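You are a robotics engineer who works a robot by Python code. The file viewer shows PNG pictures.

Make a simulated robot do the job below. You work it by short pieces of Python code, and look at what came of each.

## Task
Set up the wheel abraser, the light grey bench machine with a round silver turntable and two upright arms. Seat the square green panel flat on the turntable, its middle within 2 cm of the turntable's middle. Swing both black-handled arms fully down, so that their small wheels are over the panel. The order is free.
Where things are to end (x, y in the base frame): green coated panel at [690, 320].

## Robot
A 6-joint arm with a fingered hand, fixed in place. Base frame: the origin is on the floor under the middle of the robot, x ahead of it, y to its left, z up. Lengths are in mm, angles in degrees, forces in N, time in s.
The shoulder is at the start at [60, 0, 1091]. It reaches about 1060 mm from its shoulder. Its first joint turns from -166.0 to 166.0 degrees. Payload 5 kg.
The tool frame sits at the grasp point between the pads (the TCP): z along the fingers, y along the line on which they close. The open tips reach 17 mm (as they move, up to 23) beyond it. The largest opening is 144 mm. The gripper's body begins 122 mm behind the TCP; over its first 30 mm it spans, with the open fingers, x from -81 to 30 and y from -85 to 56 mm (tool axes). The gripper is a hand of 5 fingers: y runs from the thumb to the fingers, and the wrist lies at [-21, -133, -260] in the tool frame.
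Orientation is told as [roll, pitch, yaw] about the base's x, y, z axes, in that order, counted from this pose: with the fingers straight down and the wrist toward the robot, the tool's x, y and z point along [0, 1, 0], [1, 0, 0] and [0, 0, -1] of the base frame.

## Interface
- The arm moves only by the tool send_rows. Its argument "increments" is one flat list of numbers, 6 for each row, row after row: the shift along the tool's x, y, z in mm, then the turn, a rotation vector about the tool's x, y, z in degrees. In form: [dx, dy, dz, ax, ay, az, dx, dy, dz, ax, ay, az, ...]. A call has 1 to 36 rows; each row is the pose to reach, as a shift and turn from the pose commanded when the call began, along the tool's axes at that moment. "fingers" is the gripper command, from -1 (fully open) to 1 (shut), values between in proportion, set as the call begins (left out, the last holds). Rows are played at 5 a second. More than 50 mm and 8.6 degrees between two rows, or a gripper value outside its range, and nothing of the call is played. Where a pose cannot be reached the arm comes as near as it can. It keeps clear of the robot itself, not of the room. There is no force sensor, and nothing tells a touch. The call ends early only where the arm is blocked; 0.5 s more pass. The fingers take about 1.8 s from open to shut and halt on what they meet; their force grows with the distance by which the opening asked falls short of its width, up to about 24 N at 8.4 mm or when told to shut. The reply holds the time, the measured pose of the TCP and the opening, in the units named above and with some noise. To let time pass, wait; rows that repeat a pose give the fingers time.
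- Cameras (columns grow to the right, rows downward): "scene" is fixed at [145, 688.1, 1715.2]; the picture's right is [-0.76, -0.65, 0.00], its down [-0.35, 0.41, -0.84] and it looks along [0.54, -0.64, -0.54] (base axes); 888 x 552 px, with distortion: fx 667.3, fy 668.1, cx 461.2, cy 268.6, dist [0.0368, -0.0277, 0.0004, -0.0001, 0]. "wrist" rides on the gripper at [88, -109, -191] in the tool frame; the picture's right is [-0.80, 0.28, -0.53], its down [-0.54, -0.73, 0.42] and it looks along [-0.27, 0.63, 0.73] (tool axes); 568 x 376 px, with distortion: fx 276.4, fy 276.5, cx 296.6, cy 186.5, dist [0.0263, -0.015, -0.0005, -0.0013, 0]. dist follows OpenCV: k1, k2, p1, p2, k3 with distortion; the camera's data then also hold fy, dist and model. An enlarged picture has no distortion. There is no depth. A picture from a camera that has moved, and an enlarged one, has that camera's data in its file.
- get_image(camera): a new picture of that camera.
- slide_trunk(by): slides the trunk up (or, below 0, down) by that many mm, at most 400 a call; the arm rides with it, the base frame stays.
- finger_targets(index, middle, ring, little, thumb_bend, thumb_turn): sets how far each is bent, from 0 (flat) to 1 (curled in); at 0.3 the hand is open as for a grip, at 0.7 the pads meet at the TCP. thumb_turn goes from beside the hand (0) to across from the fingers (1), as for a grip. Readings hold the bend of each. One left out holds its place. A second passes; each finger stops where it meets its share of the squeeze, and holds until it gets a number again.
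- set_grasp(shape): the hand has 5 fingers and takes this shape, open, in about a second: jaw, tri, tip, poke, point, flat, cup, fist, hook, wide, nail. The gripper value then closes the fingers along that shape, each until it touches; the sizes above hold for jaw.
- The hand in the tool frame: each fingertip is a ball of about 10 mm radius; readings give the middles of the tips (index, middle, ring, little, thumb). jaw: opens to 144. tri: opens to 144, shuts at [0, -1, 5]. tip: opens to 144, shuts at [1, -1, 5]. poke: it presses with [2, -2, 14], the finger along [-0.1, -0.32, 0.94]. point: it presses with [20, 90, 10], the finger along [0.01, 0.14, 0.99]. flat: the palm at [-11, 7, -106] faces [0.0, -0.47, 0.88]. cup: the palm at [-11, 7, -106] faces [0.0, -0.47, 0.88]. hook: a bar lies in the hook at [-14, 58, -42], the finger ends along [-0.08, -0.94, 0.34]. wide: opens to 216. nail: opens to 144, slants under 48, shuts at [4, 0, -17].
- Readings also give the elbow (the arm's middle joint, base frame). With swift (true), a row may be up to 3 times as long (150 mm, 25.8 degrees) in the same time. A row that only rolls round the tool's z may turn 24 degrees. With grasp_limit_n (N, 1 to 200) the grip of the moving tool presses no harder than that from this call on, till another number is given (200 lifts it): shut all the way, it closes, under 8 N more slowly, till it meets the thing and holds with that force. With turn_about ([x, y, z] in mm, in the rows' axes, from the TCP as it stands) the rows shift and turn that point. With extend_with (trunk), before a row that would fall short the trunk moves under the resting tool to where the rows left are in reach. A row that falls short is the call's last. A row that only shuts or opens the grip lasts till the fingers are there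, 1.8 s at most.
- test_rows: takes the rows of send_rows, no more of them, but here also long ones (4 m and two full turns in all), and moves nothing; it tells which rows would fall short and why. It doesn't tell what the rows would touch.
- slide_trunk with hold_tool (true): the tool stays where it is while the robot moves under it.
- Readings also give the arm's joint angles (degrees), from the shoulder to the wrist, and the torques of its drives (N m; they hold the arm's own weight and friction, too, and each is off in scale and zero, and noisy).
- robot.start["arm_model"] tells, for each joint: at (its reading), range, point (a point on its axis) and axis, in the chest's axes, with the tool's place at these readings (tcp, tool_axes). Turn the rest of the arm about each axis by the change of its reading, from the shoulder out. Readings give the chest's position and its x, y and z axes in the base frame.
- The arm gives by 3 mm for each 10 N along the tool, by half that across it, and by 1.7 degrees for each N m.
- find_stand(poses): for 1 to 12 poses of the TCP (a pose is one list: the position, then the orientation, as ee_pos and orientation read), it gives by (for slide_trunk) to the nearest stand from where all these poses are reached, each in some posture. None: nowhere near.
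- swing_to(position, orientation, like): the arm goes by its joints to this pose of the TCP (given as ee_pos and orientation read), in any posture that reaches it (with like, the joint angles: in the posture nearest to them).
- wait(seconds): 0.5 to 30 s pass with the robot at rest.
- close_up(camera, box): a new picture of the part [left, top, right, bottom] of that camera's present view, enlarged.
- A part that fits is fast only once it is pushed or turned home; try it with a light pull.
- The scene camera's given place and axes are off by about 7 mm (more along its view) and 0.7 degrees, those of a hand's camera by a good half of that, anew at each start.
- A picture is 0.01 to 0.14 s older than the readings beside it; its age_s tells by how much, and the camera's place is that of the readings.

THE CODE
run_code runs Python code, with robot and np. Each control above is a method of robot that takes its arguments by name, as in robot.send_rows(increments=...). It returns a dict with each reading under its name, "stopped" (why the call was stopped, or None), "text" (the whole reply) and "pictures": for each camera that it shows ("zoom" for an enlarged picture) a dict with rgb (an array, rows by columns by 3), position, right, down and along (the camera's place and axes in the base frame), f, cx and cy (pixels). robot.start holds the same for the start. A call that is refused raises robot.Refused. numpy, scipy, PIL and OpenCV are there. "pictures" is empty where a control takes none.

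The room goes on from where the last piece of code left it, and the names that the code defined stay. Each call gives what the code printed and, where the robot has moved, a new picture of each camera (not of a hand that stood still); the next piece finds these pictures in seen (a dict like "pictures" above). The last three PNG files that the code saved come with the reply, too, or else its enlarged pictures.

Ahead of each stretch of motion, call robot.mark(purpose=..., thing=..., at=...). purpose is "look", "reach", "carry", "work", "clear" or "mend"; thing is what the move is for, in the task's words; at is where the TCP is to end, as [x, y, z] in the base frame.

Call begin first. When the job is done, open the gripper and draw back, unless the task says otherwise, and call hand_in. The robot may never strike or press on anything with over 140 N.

Request:
begin()

```text
The code runs in /workdir/runs/start0.
clock: 0.0
ee_pos: [371.6, 13.2, 1403.9]
orientation: [0.0, 0.0, 0.0]
finger_gap: 143.6
shape: jaw
bend: [0.3, 0.3, 0.3, 0.3, 0.3, 0.97]
fingertips: [[8.2, 80.7, 5.5], [-16.1, 82.0, 6.6], [-38.5, 83.2, 0.2], [-61.2, 80.3, -26.2], [0.4, -82.5, 2.9]]
joint angles: [2.4, -30.9, 0.0, 88.9, -30.5, 102.5, -34.0]
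joint torques: [-0.37, -2.09, 0.88, -14.97, -0.01, -1.86, -0.02]
elbow: [-87.3, 5.2, 1416.3]
trunk travel left (down, up): [-500.0, 90.0]
chest position: [0.2, 0.6, 1090.9]
chest axes: [[1.0, -0.0002, 0.0002], [0.0002, 1.0, -0.0004], [-0.0002, 0.0004, 1.0]]
at 0 s; pictures: scene, wrist
```

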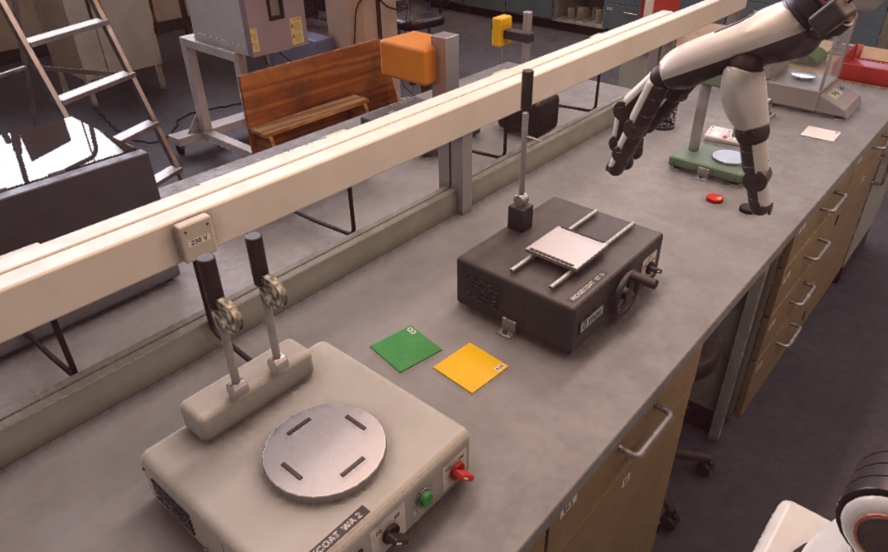

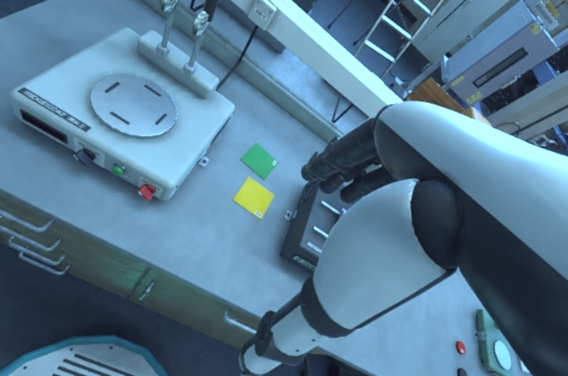

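```python
import json
s=robot.start
for k,v in s.items():
    if k=='pictures':
        for c,p in v.items():
            print(c,{a:(b if a!='rgb' else b.shape) for a,b in p.items()})
    else: print(k,v)
from PIL import Image
r=robot.close_up(camera='scene',box=[350,310,530,410]); z1=r['pictures']['zoom']; print({a:(b if a!='rgb' else b.shape) for a,b in z1.items()})
r=robot.close_up(camera='scene',box=[130,210,490,552]); z2=r['pictures']['zoom']
r=robot.close_up(camera='scene',box=[160,220,340,440]); z3=r['pictures']['zoom']
```

```text
stopped None
text clock: 0.0
ee_pos: [371.6, 13.2, 1403.9]
orientation: [0.0, 0.0, 0.0]
finger_gap: 143.6
shape: jaw
bend: [0.3, 0.3, 0.3, 0.3, 0.3, 0.97]
fingertips: [[8.2, 80.7, 5.5], [-16.1, 82.0, 6.6], [-38.5, 83.2, 0.2], [-61.2, 80.3, -26.2], [0.4, -82.5, 2.9]]
joint angles: [2.4, -30.9, 0.0, 88.9, -30.5, 102.5, -34.0]
joint torques: [-0.37, -2.09, 0.88, -14.97, -0.01, -1.86, -0.02]
elbow: [-87.3, 5.2, 1416.3]
trunk travel left (down, up): [-500.0, 90.0]
chest position: [0.2, 0.6, 1090.9]
chest axes: [[1.0, -0.0002, 0.0002], [0.0002, 1.0, -0.0004], [-0.0002, 0.0004, 1.0]]
clock 0.0
ee_pos [371.6, 13.2, 1403.9]
orientation [0.0, 0.0, 0.0]
finger_gap 143.6
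shape jaw
bend [0.3, 0.3, 0.3, 0.3, 0.3, 0.97]
fingertips [[8.2, 80.7, 5.5], [-16.1, 82.0, 6.6], [-38.5, 83.2, 0.2], [-61.2, 80.3, -26.2], [0.4, -82.5, 2.9]]
joint angles [2.4, -30.9, 0.0, 88.9, -30.5, 102.5, -34.0]
joint torques [-0.37, -2.09, 0.88, -14.97, -0.01, -1.86, -0.02]
elbow [-87.3, 5.2, 1416.3]
trunk travel left (down, up) [-500.0, 90.0]
chest position [0.2, 0.6, 1090.9]
chest axes [[1.0, -0.0002, 0.0002], [0.0002, 1.0, -0.0004], [-0.0002, 0.0004, 1.0]]
scene {'position': array([ 145. ,  688.1, 1715.2]), 'right': array([-0.7617, -0.6479,  0.    ]), 'down': array([-0.3526,  0.4146, -0.8389]), 'along': array([ 0.5435, -0.639 , -0.5443]), 'f': 667.3, 'cx': 461.2, 'cy': 268.6, 'fy': 668.1, 'dist': array([ 0.0368, -0.0277,  0.0004, -0.0001,  0.    ]), 'model': 'radial', 'age_s': 0.045, 'rgb': (552, 888, 3)}
wrist {'position': array([ 263.9,  101.6, 1595.8]), 'right': array([ 0.2836, -0.7957,  0.5352]), 'down': array([-0.7253, -0.5431, -0.4232]), 'along': array([ 0.6274, -0.2681, -0.731 ]), 'f': 276.4, 'cx': 296.6, 'cy': 186.5, 'fy': 276.5, 'dist': array([ 0.0263, -0.015 , -0.0005, -0.0013,  0.    ]), 'model': 'radial', 'age_s': 0.034, 'rgb': (376, 568, 3)}
arm_model {'at': [2.39, -30.91, 0.0, 88.94, -30.52, 102.55, -33.98], 'range': [[-164.0, 164.0], [-84.0, 118.0], [0.0, 0.0], [2.0, 147.0], [-164.0, 164.0], [-164.0, 164.0], [-172.0, 172.0]], 'point': [[60.1, -0.4, -171.4], [60.2, -0.5, 0.2], [5.7, 1.8, 91.3], [-87.8, 5.6, 323.8], [2.8, 1.8, 426.5], [239.3, -8.2, 574.2], [281.4, -8.2, 518.3]], 'axis': [[-0.0002, 0.0004, -1.0], [0.0417, 0.9991, 0.0004], [0.0, 0.0, 0.0], [0.0417, 0.9991, 0.0004], [0.8477, -0.0356, 0.5293], [0.6877, 0.718, -0.108], [0.6017, 0.0002, -0.7987]], 'slides': [False, False, False, False, False, False, False], 'tcp': [372.6, 13.2, 314.0], 'tool_axes':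 [[0.0003, 1.0, 0.0004], [1.0, -0.0003, -0.0001], [-0.0001, 0.0004, -1.0]]}
{'position': array([ 145. ,  688.1, 1715.2]), 'right': array([-0.7617, -0.6479,  0.    ]), 'down': array([-0.3526,  0.4146, -0.8389]), 'along': array([ 0.5435, -0.639 , -0.5443]), 'f': 3295.7, 'cx': 548.5, 'cy': -175.5, 'age_s': 0.045, 'rgb': (549, 888, 3)}
at 0 s; pictures: 002_zoom.png, 003_zoom.png, 004_zoom.png
```

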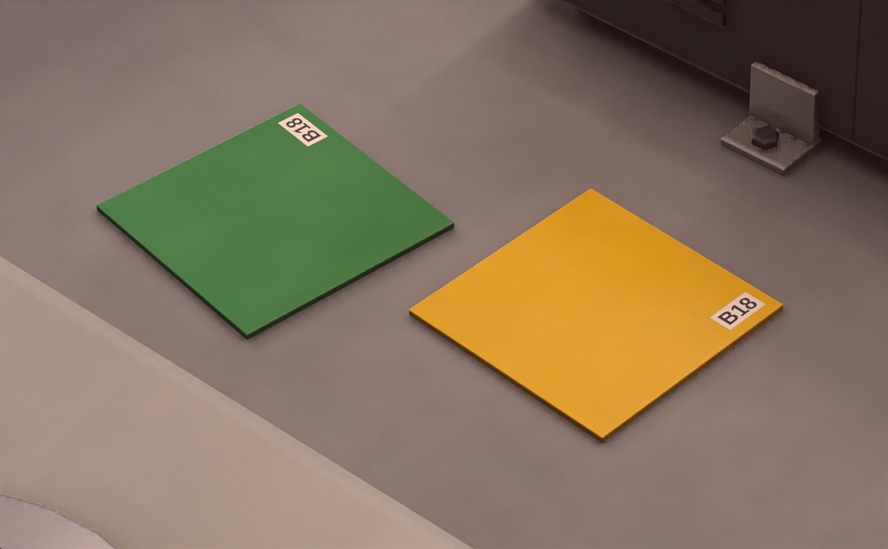

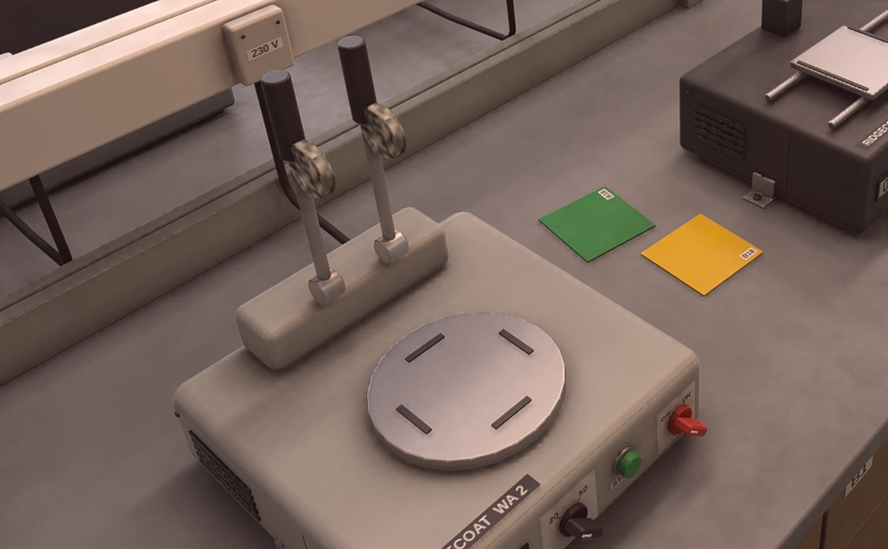

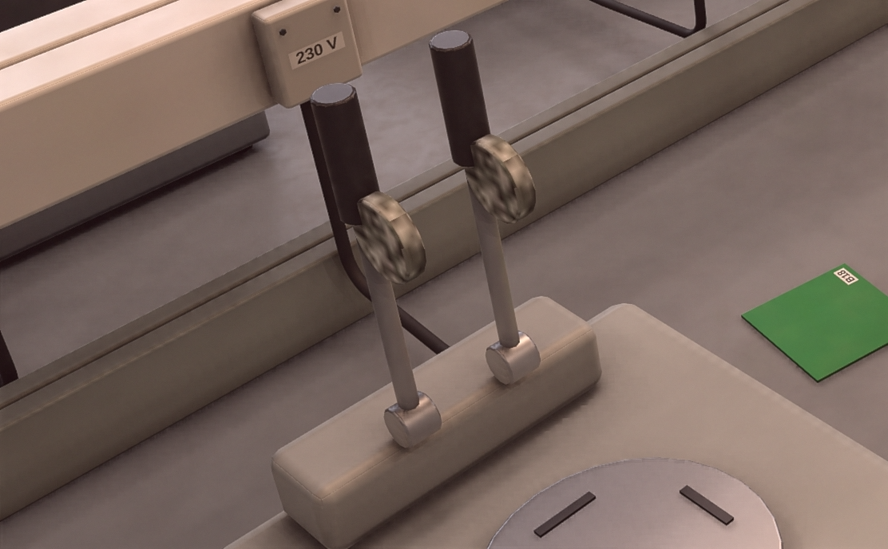

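```python
def save(p,n): Image.fromarray(p['rgb']).save(n)
def zoom(cam,box,n=None):
    p=robot.close_up(camera=cam,box=box)['pictures']['zoom']
    if n: save(p,n)
    return p
w1=zoom('wrist',[215,130,305,225])
w2=zoom('wrist',[80,55,200,150])
w3=zoom('wrist',[120,0,250,110])
for w in (w1,w2,w3): print({a:(b if a!='rgb' else b.shape) for a,b in w.items()})
```

```text
{'position': array([ 263.9,  101.6, 1595.8]), 'right': array([ 0.2836, -0.7957,  0.5352]), 'down': array([-0.7253, -0.5431, -0.4232]), 'along': array([ 0.6274, -0.2681, -0.731 ]), 'f': 1096.8, 'cx': 428.6, 'cy': 223.7, 'age_s': 0.034, 'rgb': (377, 568, 3)}
{'position': array([ 263.9,  101.6, 1595.8]), 'right': array([ 0.2836, -0.7957,  0.5352]), 'down': array([-0.7253, -0.5431, -0.4232]), 'along': array([ 0.6274, -0.2681, -0.731 ]), 'f': 1102.7, 'cx': 901.0, 'cy': 519.8, 'age_s': 0.034, 'rgb': (377, 568, 3)}
{'position': array([ 263.9,  101.6, 1595.8]), 'right': array([ 0.2836, -0.7957,  0.5352]), 'down': array([-0.7253, -0.5431, -0.4232]), 'along': array([ 0.6274, -0.2681, -0.731 ]), 'f': 955.3, 'cx': 665.1, 'cy': 637.7, 'age_s': 0.034, 'rgb': (377, 568, 3)}
at 0 s; pictures: 005_zoom.png, 006_zoom.png, 007_zoom.png
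```

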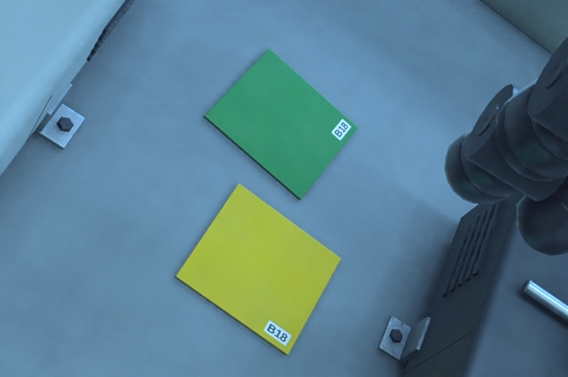

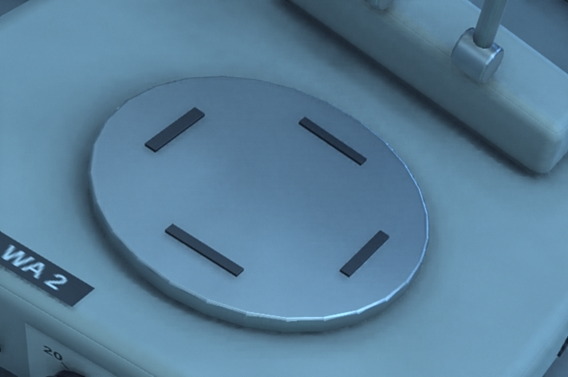

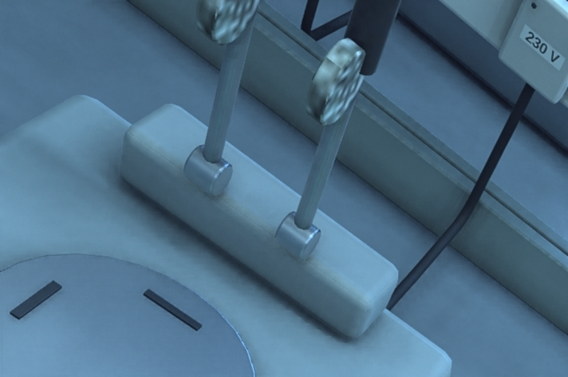

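```python
z4=zoom('scene',[250,395,400,510])
z5=zoom('scene',[360,320,450,380])
z6=zoom('scene',[180,225,310,345])
for w in (z4,z5,z6): print({a:(b if a!='rgb' else b.shape) for a,b in w.items()})
```

```text
{'position': array([ 145. ,  688.1, 1715.2]), 'right': array([-0.7617, -0.6479,  0.    ]), 'down': array([-0.3526,  0.4146, -0.8389]), 'along': array([ 0.5435, -0.639 , -0.5443]), 'f': 3210.1, 'cx': 1096.0, 'cy': -604.6, 'age_s': 0.045, 'rgb': (549, 888, 3)}
{'position': array([ 145. ,  688.1, 1715.2]), 'right': array([-0.7617, -0.6479,  0.    ]), 'down': array([-0.3526,  0.4146, -0.8389]), 'along': array([ 0.5435, -0.639 , -0.5443]), 'f': 6119.9, 'cx': 958.9, 'cy': -470.1, 'age_s': 0.045, 'rgb': (549, 888, 3)}
{'position': array([ 145. ,  688.1, 1715.2]), 'right': array([-0.7617, -0.6479,  0.    ]), 'down': array([-0.3526,  0.4146, -0.8389]), 'along': array([ 0.5435, -0.639 , -0.5443]), 'f': 3064.2, 'cx': 1432.0, 'cy': 199.7, 'age_s': 0.045, 'rgb': (549, 888, 3)}
at 0 s; pictures: 008_zoom.png, 009_zoom.png, 010_zoom.png
```

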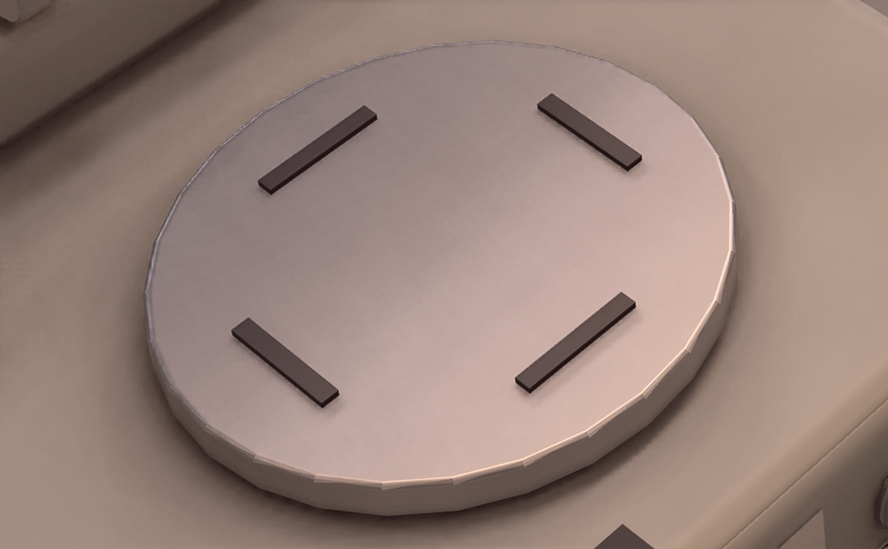

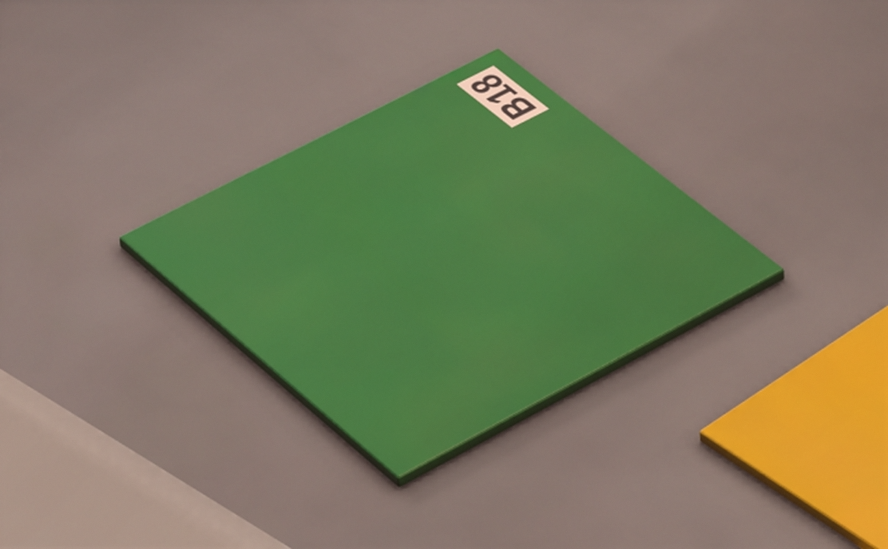

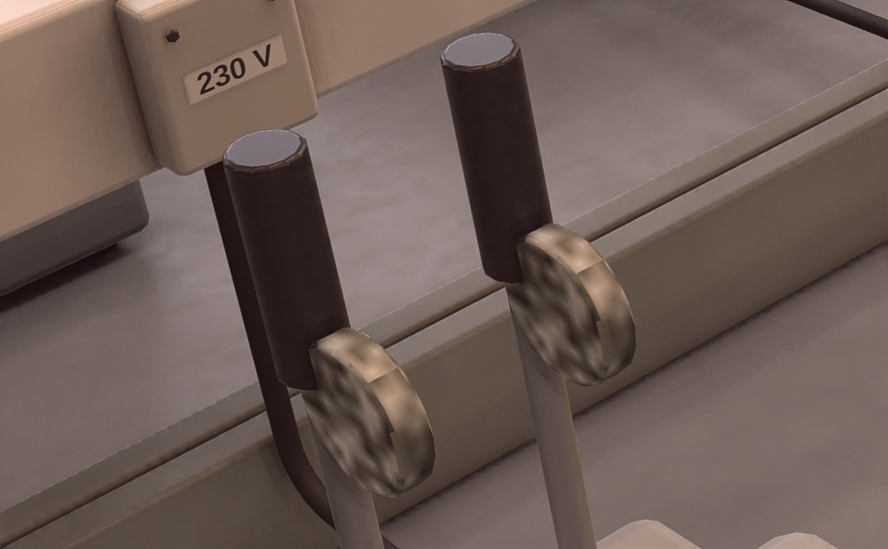

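```python
import cv2
def ray(p,uv):
    u,v=uv
    if 'dist' in p and p.get('dist') is not None:
        K=np.array([[p['f'],0,p['cx']],[0,p.get('fy',p['f']),p['cy']],[0,0,1]])
        x,y=cv2.undistortPoints(np.array([[[u,v]]],float),K,np.array(p['dist']))[0,0]
    else:
        x,y=(u-p['cx'])/p['f'],(v-p['cy'])/p['f']
    d=p['right']*x+p['down']*y+p['along']
    return np.array(p['position'],float),d/np.linalg.norm(d)
def tri(*obs):
    A=np.zeros((3,3));b=np.zeros(3);rs=[ray(p,uv) for p,uv in obs]
    for o,d in rs:
        M=np.eye(3)-np.outer(d,d);A+=M;b+=M@o
    X=np.linalg.solve(A,b)
    return X,[round(float(np.linalg.norm(np.cross(X-o,d))),1) for o,d in rs]
def onz(p,uv,z):
    o,d=ray(p,uv);return o+d*(z-o[2])/d[2]
def proj(p,X):
    d=np.array(X)-p['position'];x,y,z=d@p['right'],d@p['down'],d@p['along']
    x/=z;y/=z
    if p.get('dist') is not None:
        k1,k2,p1,p2,k3=p['dist'];r2=x*x+y*y;f=1+k1*r2+k2*r2*r2
        x,y=x*f+2*p1*x*y+p2*(r2+2*x*x),y*f+p1*(r2+2*y*y)+2*p2*x*y
    return np.array([p['cx']+p['f']*x,p['cy']+p.get('fy',p['f'])*y])
np.set_printoptions(precision=1,suppress=True)
G=[((498,49),(357,128)),((783,270),(300,197)),((400,479),(205,116)),((120,239),(268,49))]
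gp=[]
for a,b in G:
    X,e=tri((z5,a),(w1,b));gp.append(X);print('green',X,e)
gp=np.array(gp);print(gp.mean(0),[np.linalg.norm(gp[i]-gp[(i+1)%4]) for i in range(4)])
Y=[((591,188),(340,259)),((783,306),(288,352)),((604,436),(176,276)),((409,312),(238,184))]
for a,b in Y: print('yellow',*tri((z1,a),(w1,b)))
# stops (centres)
S=[((318,147),(333,140)),((589,129),(364,252)),((575,339),(204,249)),((285,359),(175,128))]
sp=[]
for a,b in S:
    X,e=tri((z4,a),(w2,b));sp.append(X);print('stop',X,e)
sp=np.array(sp);print(sp.mean(0))
print('hingeL',*tri((z3,(413,419)),(w3,(208,170))))
print('hingeR',*tri((z3,(513,357)),(w3,(298,235))))
print('wheelR',*tri((z3,(503,178)),(w3,(336,82))))
```

```text
green [918.9 -63.1 883.2] [1.5, 1.5]
green [817.5 -44.8 885.7] [0.8, 0.8]
green [831.3  55.  887.4] [0.8, 0.8]
green [930.3  39.6 888.1] [1.9, 1.9]
[874.5  -3.3 886.1] [np.float64(103.1128858721921), np.float64(100.75247715473061), np.float64(100.16408334033042), np.float64(103.52635167744312)]
yellow [791.8 -99.1 881.5] [0.8, 0.8]
yellow [690.4 -91.4 882.4] [1.1, 1.1]
yellow [692.4  12.1 888.7] [1.7, 1.7]
yellow [795.1   4.8 885.1] [0.1, 0.1]
stop [ 756.9  323.6 1014.1] [0.7, 0.7]
stop [ 701.   266.5 1012.8] [0.5, 0.5]
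stop [ 642.4  323.6 1014.8] [1.3, 1.3]
stop [ 697.7  380.2 1016.6] [0.2, 0.2]
[ 699.5  323.5 1014.6]
hingeL [ 838.2  359.  1063.9] [2.2, 2.2]
hingeR [ 841.2  288.9 1061.6] [2.3, 2.3]
wheelR [ 815.6  289.1 1203.6] [3.4, 3.4]
at 0 s; pictures: none, as the robot has not moved
```

```python
h1=zoom('scene',[590,60,800,230])
h2=zoom('scene',[720,165,800,225])
h3=zoom('scene',[590,110,680,185])
```

```text
at 0 s; pictures: 011_zoom.png, 012_zoom.png, 013_zoom.png
```

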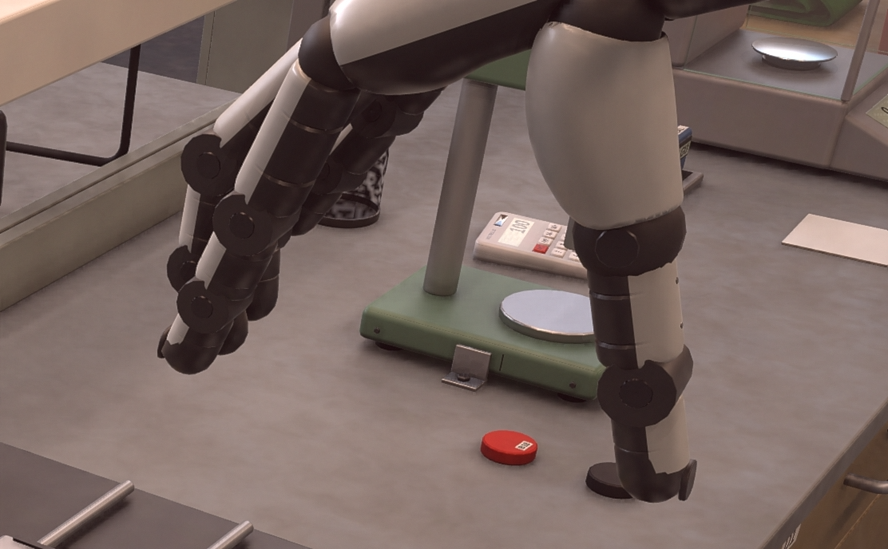

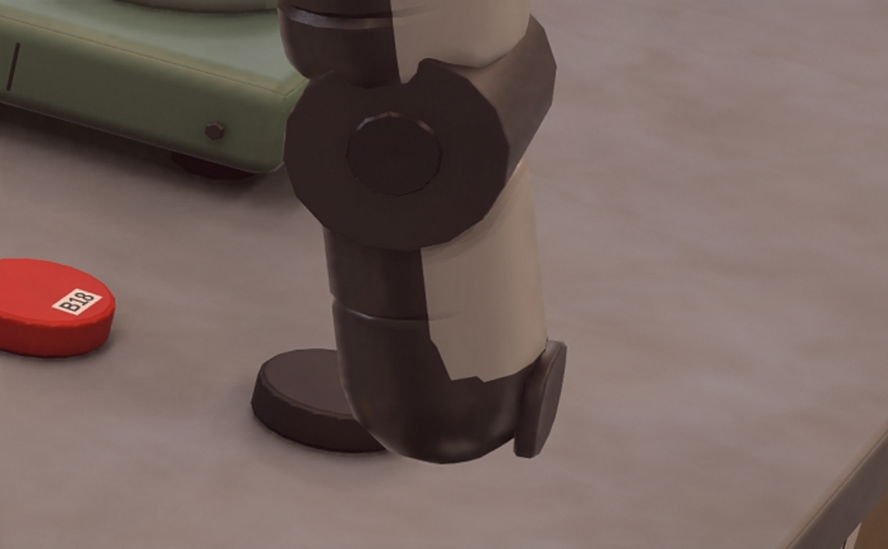

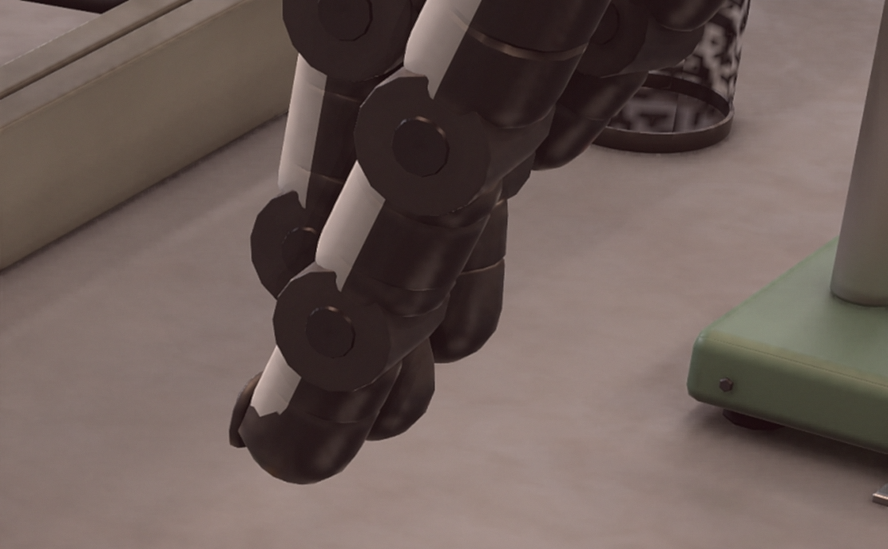

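```python
S0=robot.start['pictures']['scene'];W0=robot.start['pictures']['wrist']
w4=zoom('wrist',[230,0,310,55])
z7=zoom('scene',[160,200,240,275])
for uv in [(520,552),(640,410),(760,270),(880,135)]: print('edge',onz(S0,uv,900))
for uv in [(0,468),(250,335),(455,212)]: print('back',onz(S0,uv,900))
for uv in [(570,352),(460,303)]: print('black',onz(S0,uv,900))
z8=zoom('scene',[392,360,412,374])
```

```text
edge [442.9 215.1 900. ]
edge [ 445.6 -131.   900. ]
edge [ 449.3 -695.3  900. ]
edge [  447.2 -1734.3   900. ]
back [1133.4  611.4  900. ]
back [1118.   176.5  900. ]
back [1144.9 -462.8  900. ]
black [ 616.8 -182.3  900. ]
black [ 875.9 -167.3  900. ]
at 0 s; pictures: 014_zoom.png, 015_zoom.png, 016_zoom.png
```

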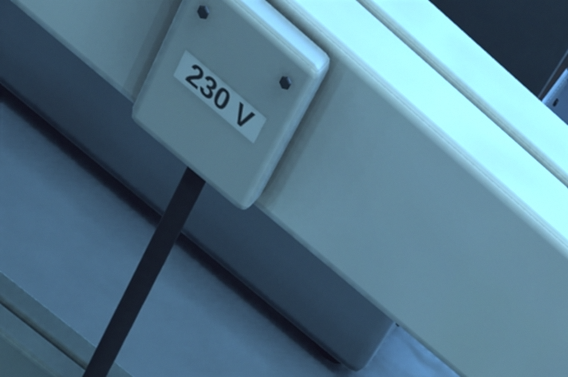

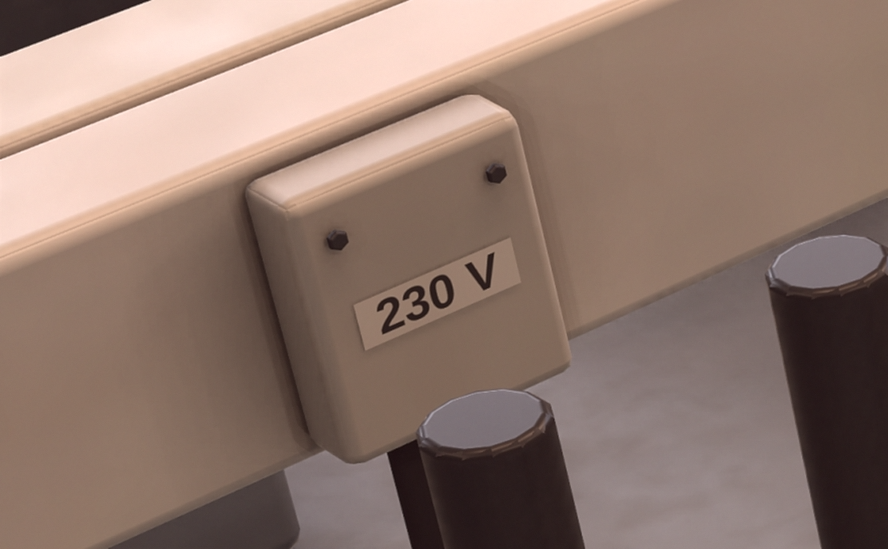

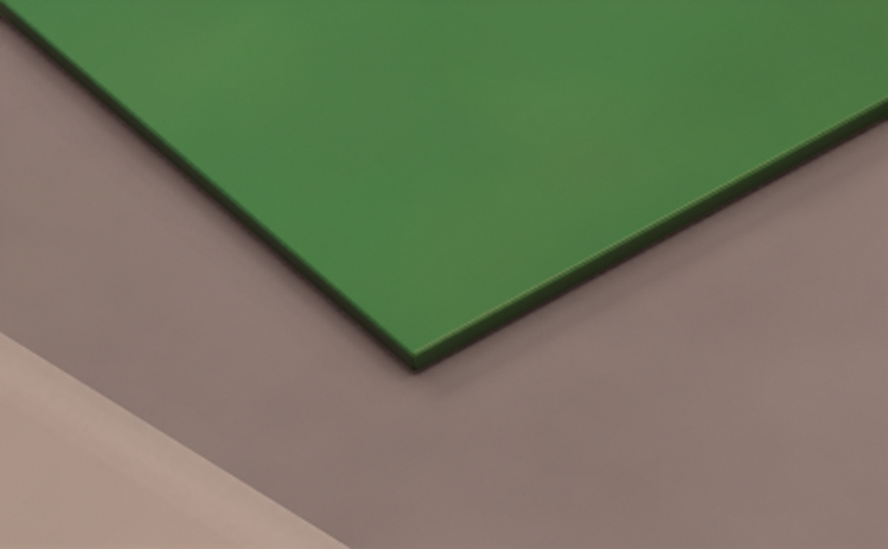

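```python
print(tri((z7,(337,240)),(w4,(204,12))),tri((z7,(496,173)),(w4,(286,83))))
print(z8['f'])
a=onz(z8,(416,354),903)
for t in (2,3,4): print(t,proj(z8,a-[0,0,t]))
for z in (890,895,900,903,906):
    q=np.array([onz(z5,a,z) for a,b in G]);q2=np.array([onz(w1,b,z) for a,b in G])
    print(z,q.mean(0),np.array([np.linalg.norm(q[i]-q[(i+1)%4]) for i in range(4)]),q2.mean(0),np.array([np.linalg.norm(q2[i]-q2[(i+1)%4]) for i in range(4)]))
    print('   yaw',[round(np.degrees(np.arctan2(*(qq[0]-qq[1]+qq[3]-qq[2])[[1,0]])),1) for qq in (q,q2)],[round(np.degrees(np.arctan2(*(qq[3]-qq[0]+qq[2]-qq[1])[[1,0]]))-90,1) for qq in (q,q2)])
print(robot.find_stand(poses=[[862,0,915,0,0,-8],[690,320,1040,0,0,0],[830,290,1280,0,0,0],[640,360,1090,0,0,0]])['text'])
```

```text
(array([1097.8,  259.1, 1179.4]), [6.8, 6.8]) (array([1099.7,  218.6, 1178.5]), [6.8, 6.8])
10347.0
2 [417.1 367.5]
3 [417.5 373.9]
4 [417.9 380.4]
890 [869.4   0.7 890. ] [98.7 99.1 98.8 99.4] [872.8  -2.7 890. ] [101.2 100.3 102.  102.8]
   yaw [np.float64(-8.9), np.float64(-9.4)] [np.float64(-8.9), np.float64(-9.0)]
895 [865.    4.9 895. ] [98.1 98.5 98.2 98.8] [868.5  -2.  895. ] [100.5  99.6 101.3 102.1]
   yaw [np.float64(-8.9), np.float64(-9.4)] [np.float64(-8.9), np.float64(-9.0)]
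900 [860.6   9.  900. ] [97.5 97.9 97.6 98.2] [864.2  -1.3 900. ] [ 99.8  98.9 100.6 101.4]
   yaw [np.float64(-8.9), np.float64(-9.4)] [np.float64(-8.9), np.float64(-9.0)]
903 [858.   11.5 903. ] [97.2 97.5 97.3 97.9] [861.6  -0.8 903. ] [ 99.3  98.4 100.1 100.9]
   yaw [np.float64(-8.9), np.float64(-9.4)] [np.float64(-8.9), np.float64(-9.0)]
906 [855.4  14.  906. ] [96.8 97.1 96.9 97.5] [859.   -0.4 906. ] [ 98.9  98.   99.7 100.5]
   yaw [np.float64(-8.9), np.float64(-9.4)] [np.float64(-8.9), np.float64(-9.0)]
by: None
at 0 s; pictures: scene, wrist
```

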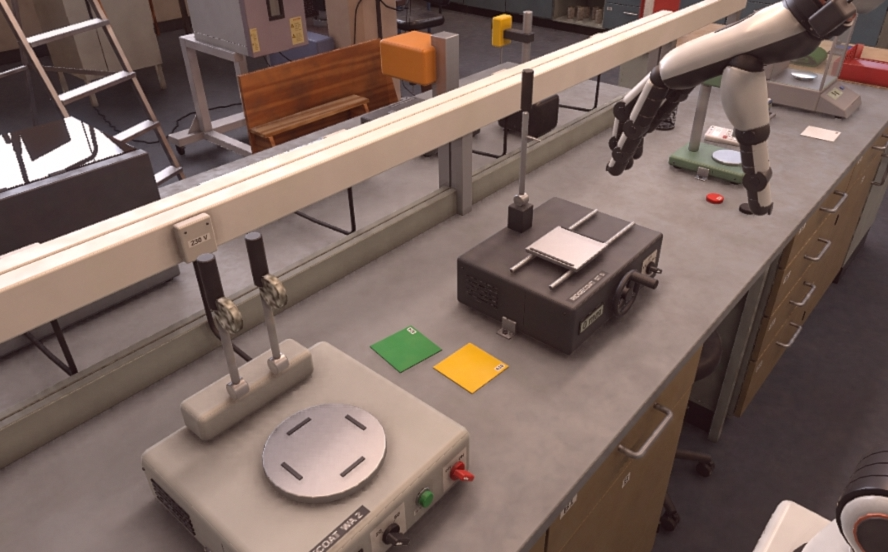

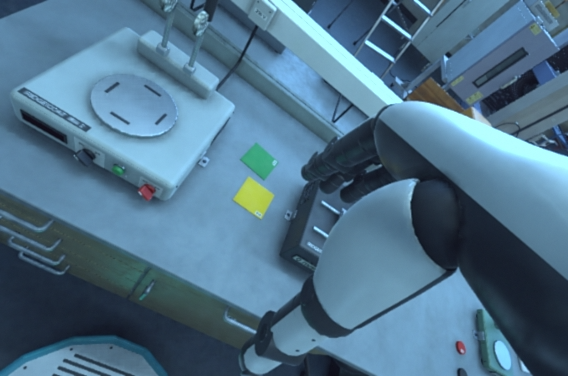

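```python
from scipy.spatial.transform import Rotation as Rot
from scipy.optimize import least_squares
R0=np.array([[0,1,0],[1,0,0],[0,0,-1.]]).T
def Rof(o): return Rot.from_euler('xyz',o,degrees=True).as_matrix()@R0
def oof(R): return Rot.from_matrix(R@R0.T).as_euler('xyz',degrees=True)
am=robot.start['arm_model']
def fk(q,chest=np.array([0.2,0.6,1090.9])):
    R=np.eye(3);t=np.zeros(3);pts=[]
    for i in range(7):
        ax=np.array(am['axis'][i]);p=np.array(am['point'][i])
        pts.append(R@p+t+chest)
        if np.linalg.norm(ax)<.5: continue
        Ri=Rot.from_rotvec(ax/np.linalg.norm(ax)*np.radians(q[i]-am['at'][i])).as_matrix()
        t=t+R@(p-Ri@p);R=R@Ri
    return R@np.array(am['tcp'])+t+chest,R@np.array(am['tool_axes']).T,np.array(pts)
rg=np.array(am['range']);idx=[0,1,3,4,5,6]
def ik(P,R,q0,dz=0):
    ch=np.array([0.2,0.6,1090.9+dz])
    def f(x):
        q=np.zeros(7);q[idx]=x;p,r,_=fk(q,ch)
        return np.r_[p-P,300*Rot.from_matrix(r@R.T).as_rotvec()]
    s=least_squares(f,np.clip(np.array(q0)[idx],rg[idx,0]+.1,rg[idx,1]-.1),bounds=(rg[idx,0],rg[idx,1]))
    q=np.zeros(7);q[idx]=s.x;return q,round(float(np.linalg.norm(s.fun)),1)
q0=np.array(robot.start['joint angles'])
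for ps in [[862,0,915,0,0,-9],[862,0,1000,0,0,-9],[862,0,1100,0,0,-9],[690,320,1040,0,0,0],[830,290,1280,0,0,0],[830,290,1280,0,-45,0],[830,360,1280,0,-45,0],[640,360,1090,0,0,0]]:
    print(ps,robot.find_stand(poses=[ps])['text'],ik(np.array(ps[:3]),Rof(ps[3:]),q0))
```

```text
[862, 0, 915, 0, 0, -9] by: 0.0 (array([  0. ,  45.1,   0. ,  69.9, -19.8,  33.4,   8.5]), 0.0)
[862, 0, 1000, 0, 0, -9] by: 0.0 (array([  0. ,  40.8,   0. ,  64.8, -20.3,  44.2,   2.6]), 0.0)
[862, 0, 1100, 0, 0, -9] by: 0.0 (array([  0. ,  39.4,   0. ,  53.1, -23. ,  59.6,  -4.4]), 0.0)
[690, 320, 1040, 0, 0, 0] by: 0.0 (array([-31. ,  23.9,   0. ,  85.4, -40.6,  48.1,  34.8]), 0.0)
[830, 290, 1280, 0, 0, 0] by: None (array([-22.9,  50.5,   0. ,  11.8, -41.7,  93. ,  -6.8]), 39.9)
[830, 290, 1280, 0, -45, 0] by: 0.0 (array([ -28.7,   18.6,    0. ,   83. , -103.1,   33. ,   91.2]), 0.0)
[830, 360, 1280, 0, -45, 0] by: 0.0 (array([-34.6,  25.1,   0. ,  73.9, -99.2,  39.7,  84. ]), 0.0)
[640, 360, 1090, 0, 0, 0] by: 0.0 (array([-37.2,  19.1,   0. ,  85.1, -44.1,  56.9,  36.1]), 0.0)
at 0 s; pictures: scene, wrist
```

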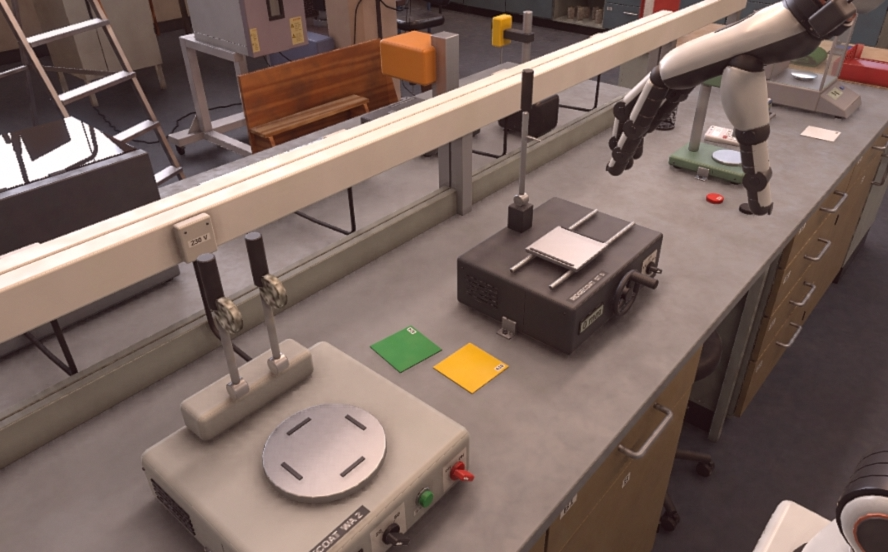

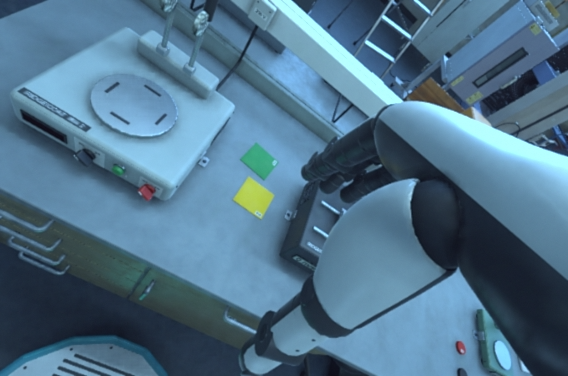

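```python
from scipy.spatial.transform import Slerp
cmdP=np.array(robot.start['ee_pos'],float);cmdR=Rof([0,0,0])
def rows_for(poses):
    out=[]
    for P,R in poses:
        out+=list(cmdR.T@(np.array(P,float)-cmdP))+list(Rot.from_matrix(cmdR.T@R).as_rotvec(degrees=True))
    return [float(round(x,3)) for x in out]
def show(r):
    for k in ('stopped','clock','ee_pos','orientation','finger_gap','bend','fingertips','joint angles','joint torques','chest position'): print(k,r.get(k))
log=[]
def play(poses,**kw):
    global cmdP,cmdR,last
    r=robot.send_rows(increments=rows_for(poses),**kw)
    cmdP,cmdR=np.array(poses[-1][0],float),poses[-1][1]
    last=r;log.append(r);show(r)
    if r['stopped']: print(r['text'])
    return r
def ease(n,a=0.25):
    v=np.array([min(1,(i+.5)/(a*n),(n-i-.5)/(a*n)) for i in range(n)]);return np.cumsum(v)/v.sum()
def line(P,R,n,P0=None,Ra=None):
    P0=cmdP if P0 is None else np.array(P0,float);Ra=cmdR if Ra is None else Ra
    sl=Slerp([0,1],Rot.from_matrix([Ra,R]))
    return [(P0+(np.array(P,float)-P0)*s,sl(min(s,1)).as_matrix()) for s in ease(n)]
def bez(ctrl,R,n,Ra=None):
    from math import comb
    Ra=cmdR if Ra is None else Ra
    c=np.array(ctrl,float);m=len(c)-1;t=np.linspace(0,1,400)
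    B=sum(comb(m,i)*((1-t)**(m-i)*t**i)[:,None]*c[i] for i in range(m+1))
    L=np.r_[0,np.cumsum(np.linalg.norm(np.diff(B,axis=0),axis=1))];L/=L[-1]
    sl=Slerp([0,1],Rot.from_matrix([Ra,R]))
    return [(np.array([np.interp(s,L,B[:,k]) for k in range(3)]),sl(min(s,1)).as_matrix()) for s in ease(n)]
def steps(poses):
    pp=[(cmdP,cmdR)]+list(poses)
    return max(np.linalg.norm(a[0]-b[0]) for a,b in zip(pp,pp[1:])),max(np.degrees(Rot.from_matrix(a[1].T@b[1]).magnitude()) for a,b in zip(pp,pp[1:]))
tgt=[862,0,985]
path=bez([cmdP,[800,2,1220],tgt],Rof([0,0,-9]),20)
print(steps(path));print(robot.test_rows(increments=rows_for(path))['text'])
robot.mark(purpose='reach',thing='green coated panel',at=tgt)
r=robot.set_grasp(shape='nail');show(r)
r=play(path,fingers=-0.58)
```

```text
(np.float64(44.394096705852355), np.float64(0.600000000000015))
every row is in reach
fingertips at the last pose, as now bent (base frame): [[944.0, -3.0, 981.0], [941.0, -28.0, 980.0], [939.0, -51.0, 986.0], [932.0, -72.0, 1012.0], [781.0, 13.0, 983.0]]
stopped None
clock 0.9
ee_pos [371.5, 13.2, 1404.2]
orientation [-0.1, 0.0, -0.1]
finger_gap 140.2
bend [0.32, 0.9, 0.94, 0.92, 0.31, 0.97]
fingertips [[0.9, 76.1, 6.4], [-12.9, -4.9, -59.8], [-36.1, -10.2, -75.5], [-52.0, -12.7, -78.9], [0.4, -82.5, 2.9]]
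joint angles [2.3, -30.9, 0.0, 88.9, -30.6, 102.6, -33.9]
joint torques [-0.52, -1.97, 1.03, -14.64, 0.07, -1.87, -0.13]
chest position [0.2, 0.6, 1090.9]
stopped None
clock 6.0
ee_pos [862.8, -0.9, 986.0]
orientation [0.0, 0.1, -8.9]
finger_gap 115.3
bend [0.38, 0.93, 0.95, 0.96, 0.38, 0.98]
fingertips [[-0.4, 67.0, 5.5], [-12.9, -5.6, -67.0], [-35.0, -10.3, -78.8], [-52.1, -12.2, -87.4], [0.5, -67.8, 4.3]]
joint angles [0.1, 41.1, 0.0, 65.9, -19.8, 42.5, 3.1]
joint torques [-0.13, -32.44, 1.04, -17.75, -0.47, -2.04, -0.07]
chest position [2.0, 0.6, 1090.8]
at 6 s; pictures: scene, wrist
```

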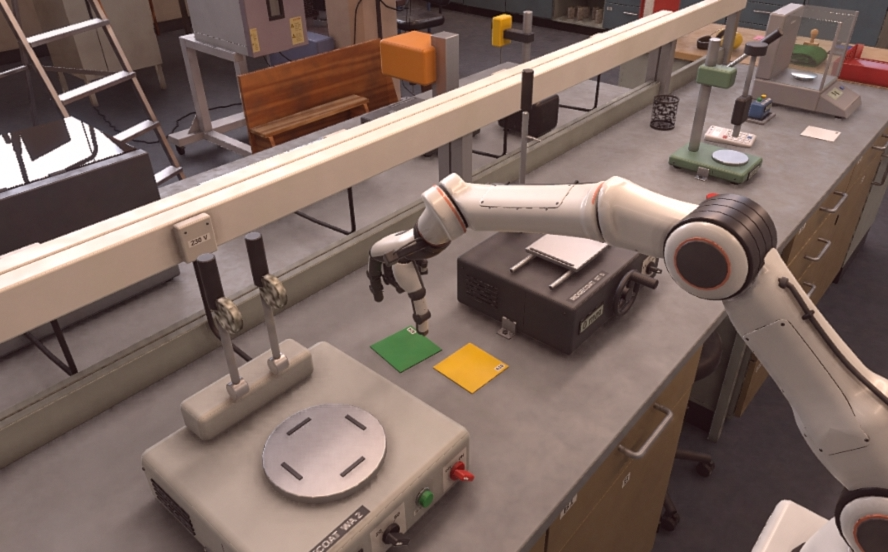

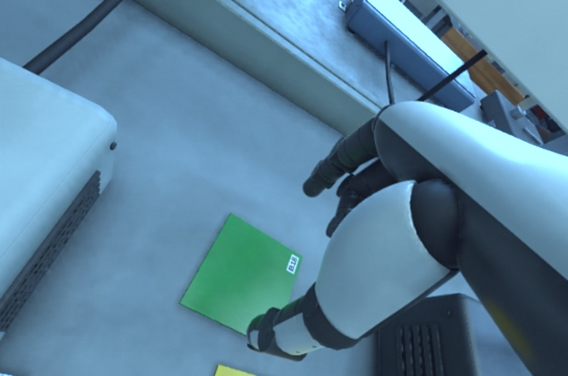

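```python
S1=seen['scene'];W1=seen['wrist'];r1=last
a1=zoom('scene',[350,240,470,345])
a2=zoom('wrist',[165,200,335,370])
a3=zoom('wrist',[285,130,385,215])
for w in (a1,a2,a3): print({a:(b if a!='rgb' else b.shape) for a,b in w.items()})
```

```text
{'position': array([ 145. ,  688.1, 1715.2]), 'right': array([-0.8, -0.6,  0. ]), 'down': array([-0.4,  0.4, -0.8]), 'along': array([ 0.5, -0.6, -0.5]), 'f': 3497.8, 'cx': 711.9, 'cy': 149.8, 'age_s': 0.055, 'rgb': (549, 888, 3)}
{'position': array([ 769.2,  102.8, 1178.9]), 'right': array([ 0.2, -0.8,  0.5]), 'down': array([-0.8, -0.4, -0.4]), 'along': array([ 0.6, -0.4, -0.7]), 'f': 617.1, 'cx': 387.0, 'cy': -30.2, 'age_s': 0.045, 'rgb': (377, 568, 3)}
{'position': array([ 769.2,  102.8, 1178.9]), 'right': array([ 0.2, -0.8,  0.5]), 'down': array([-0.8, -0.4, -0.4]), 'along': array([ 0.6, -0.4, -0.7]), 'f': 1225.7, 'cx': 113.7, 'cy': 249.9, 'age_s': 0.045, 'rgb': (377, 568, 3)}
at 6 s; pictures: 032_zoom.png, 033_zoom.png, 034_zoom.png
```

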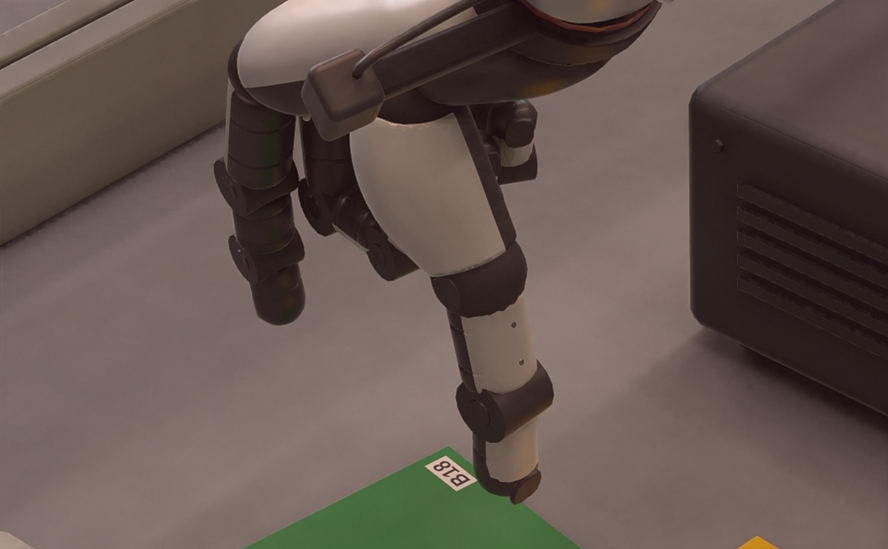

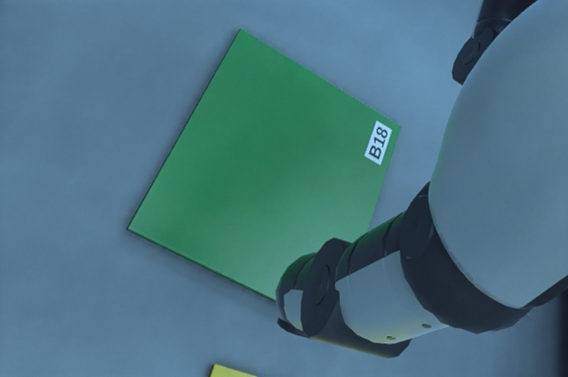

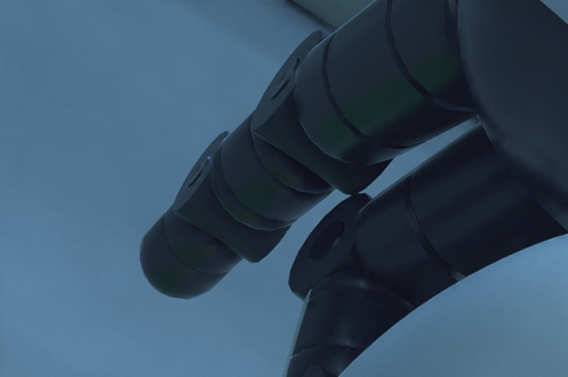

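```python
a4=zoom('scene',[360,268,400,306])
a5=zoom('scene',[402,300,442,338])
a6=zoom('wrist',[235,295,325,372])
```

```text
at 6 s; pictures: 035_zoom.png, 036_zoom.png, 037_zoom.png
```

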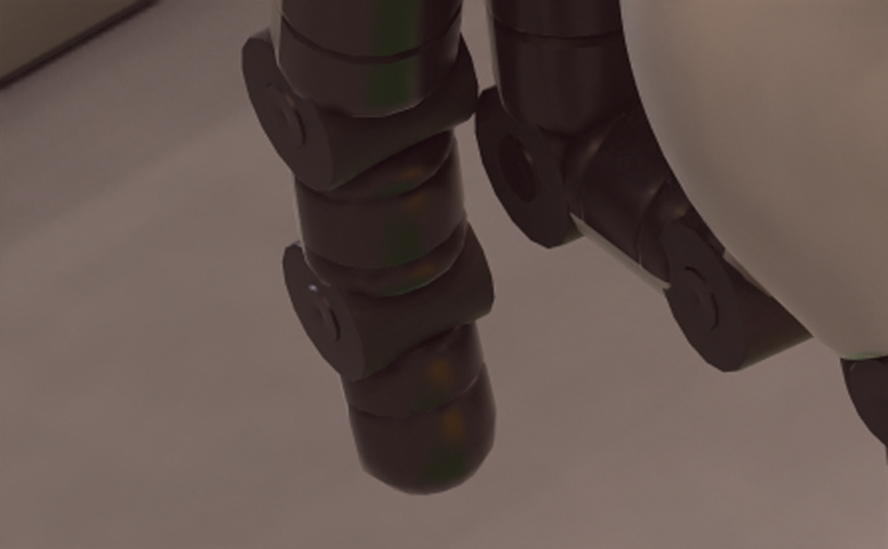

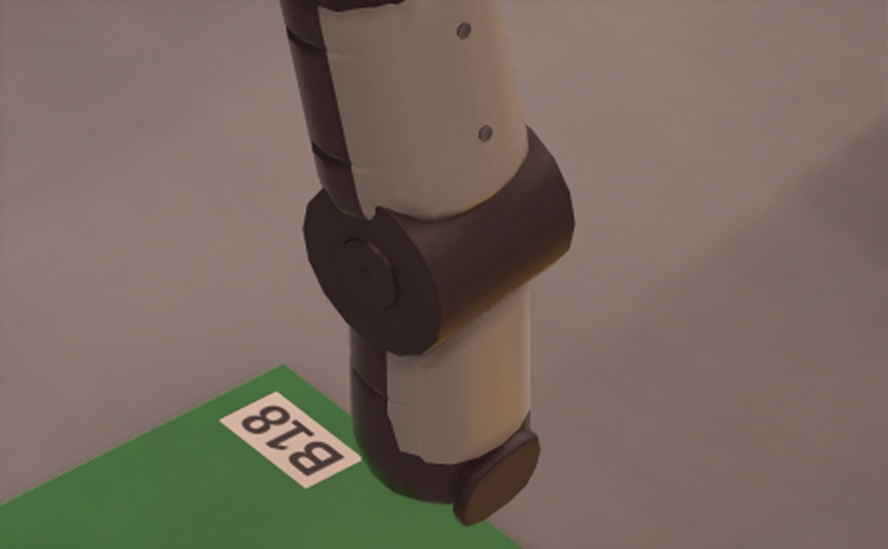

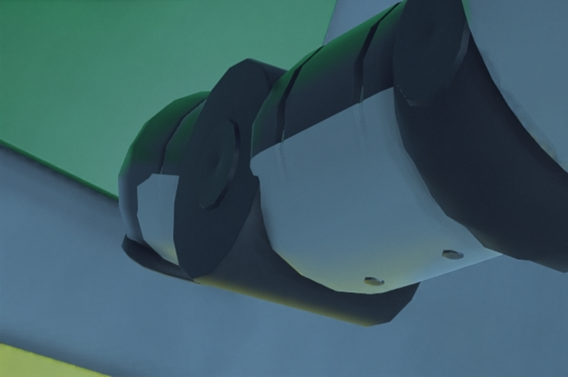

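```python
def tipsB(r):
    return np.array(r['ee_pos'])+np.array(r['fingertips'])@Rof(r['orientation']).T
def axes(p): return np.array([p['right'],p['down'],p['along']]).T
def corr(p,c):
    A=axes(p);u,_,vt=np.linalg.svd(A);A=u@vt
    A2=A@Rot.from_rotvec(np.radians(c[3:6])).as_matrix()
    q=dict(p);q['position']=np.array(p['position'])+A@c[:3];q['right'],q['down'],q['along']=A2.T
    return q
def isS(p): return abs(p['position'][2]-1715.2)<.5 and abs(p['position'][1]-688.1)<.5
obs=[] # (pic, view id, point name or known xyz, uv, sigma px)
for i,(a,b) in enumerate(G):
    obs+=[(z5,'s','g%d'%i,a,2),(w1,'w0','g%d'%i,b,1.2)]
for i,uv in ((0,(400,126)),(2,(128,228)),(3,(240,29))): obs.append((a2,'w1','g%d'%i,uv,1))
for i,(a,b) in enumerate(Y): obs+=[(z1,'s','y%d'%i,a,1.5),(w1,'w0','y%d'%i,b,1.2)]
obs.append((a2,'w1','y3',(214,364),1.2))
for i,(a,b) in enumerate(S): obs+=[(z4,'s','s%d'%i,a,2),(w2,'w0','s%d'%i,b,1.5)]
obs+=[(z7,'s','k0',(337,240),2),(w4,'w0','k0',(204,12),2),(z7,'s','k1',(496,173),2),(w4,'w0','k1',(286,83),2)]
obs+=[(z3,'s','hL',(413,419),3),(w3,'w0','hL',(208,170),3),(z3,'s','hR',(513,357),3),(w3,'w0','hR',(298,235),3)]
t0=tipsB(robot.start);t1=tipsB(r1)
obs+=[(a3,'w1',t1[0],(181,257),4),(a4,'s',t1[0],(423,424),8),(h3,'s',t0[0],(301,425),10),(h2,'s',t0[4],(437,365),12),(w1,'w0',t0[0],(482,165),4)]
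def bundle(obs,verbose=True):
    names=sorted({o[2] for o in obs if isinstance(o[2],str)});views=sorted({o[1] for o in obs if o[1]!='s'})
    X0=np.array([tri(*[(o[0],o[3]) for o in obs if isinstance(o[2],str) and o[2]==n])[0] for n in names])
    def unpack(x):
        return x[:6],x[6:12],{v:x[12+6*i:18+6*i] for i,v in enumerate(views)},dict(zip(names,x[12+6*len(views):].reshape(-1,3)))
    def f(x):
        cs,cw,cv,P=unpack(x)
        res=[cs/[5,5,8,.45,.45,.45],cw/[2.7,2.7,4,.27,.27,.27]]+[c/[.5,.5,.5,.07,.07,.07] for c in cv.values()]
        for p,v,n,uv,sg in obs:
            q=corr(p,cs if v=='s' else cw+cv[v])
            res.append((proj(q,P[n] if isinstance(n,str) else n)-uv)/sg)
        zz=np.array([P[k][2] for k in P if k[0] in 'gy']);res.append((zz-zz.mean())/.3)
        zz=np.array([P[k][2] for k in P if k[0] in 's']);res.append((zz-zz.mean())/.3)
        if 'k0' in P: res.append([(P['k0'][2]-P['k1'][2])/.3])
        return np.concatenate(res)
    s=least_squares(f,np.r_[np.zeros(12+6*len(views)),X0.ravel()])
    cs,cw,cv,P=unpack(s.x);sd=unpack(np.sqrt(np.diag(np.linalg.inv(s.jac.T@s.jac))))[3]
    if verbose:
        print('chi2',2*s.cost,len(s.fun)-len(s.x),'cs',cs.round(2).tolist(),'cw',cw.round(2).tolist())
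        for k in P: print(k,P[k],sd[k])
        for p,v,n,uv,sg in obs:
            e=(proj(corr(p,cs if v=='s' else cw+cv[v]),P[n] if isinstance(n,str) else n)-uv)/sg
            if np.abs(e).max()>1.5: print('  res',v,n,e)
    return cs,cw,cv,P
cs,cw,cv,PT=bundle(obs)
gp=np.array([PT['g%d'%i] for i in range(4)]);print(gp.mean(0),np.array([np.linalg.norm(gp[i]-gp[(i+1)%4]) for i in range(4)]))
print(np.mean([PT['s%d'%i] for i in range(4)],0))
```

```text
chi2 28.569057585210018 47 cs [11.72, 0.6, -20.53, 0.22, 0.23, 0.38] cw [-0.46, 2.45, 2.33, -0.28, -0.2, 0.05]
g0 [891.8 -58.7 902.4] [1.5 1.5 1.9]
g1 [793.8 -42.  902.4] [1.5 1.5 1.9]
g2 [809.8  55.8 902.4] [1.4 1.3 1.8]
g3 [907.8  39.7 902.4] [1.5 1.3 1.9]
hL [ 829.   354.  1065.9] [3.6 1.8 3.6]
hR [ 829.3  283.9 1065.8] [3.8 1.9 3.7]
k0 [1085.2  253.5 1183.2] [3.2 1.6 2.2]
k1 [1085.2  213.4 1183.2] [3.2 1.6 2.2]
s0 [ 746.4  318.9 1017.3] [2.1 1.4 2.4]
s1 [ 689.2  262.2 1017.4] [1.8 1.4 2.4]
s2 [ 632.5  319.2 1017.3] [1.8 1.5 2.4]
s3 [ 689.3  375.8 1017.4] [2.  1.5 2.4]
y0 [766.  -92.7 902.4] [1.5 1.7 1.9]
y1 [667.  -85.2 902.4] [1.4 1.8 1.8]
y2 [673.6  12.9 902.4] [1.4 1.6 1.9]
y3 [772.4   7.1 902.3] [1.3 1.4 1.8]
[850.8  -1.3 902.4] [99.3 99.  99.3 99.7]
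[ 689.3  319.  1017.3]
at 6 s; pictures: none, as the robot has not moved
```

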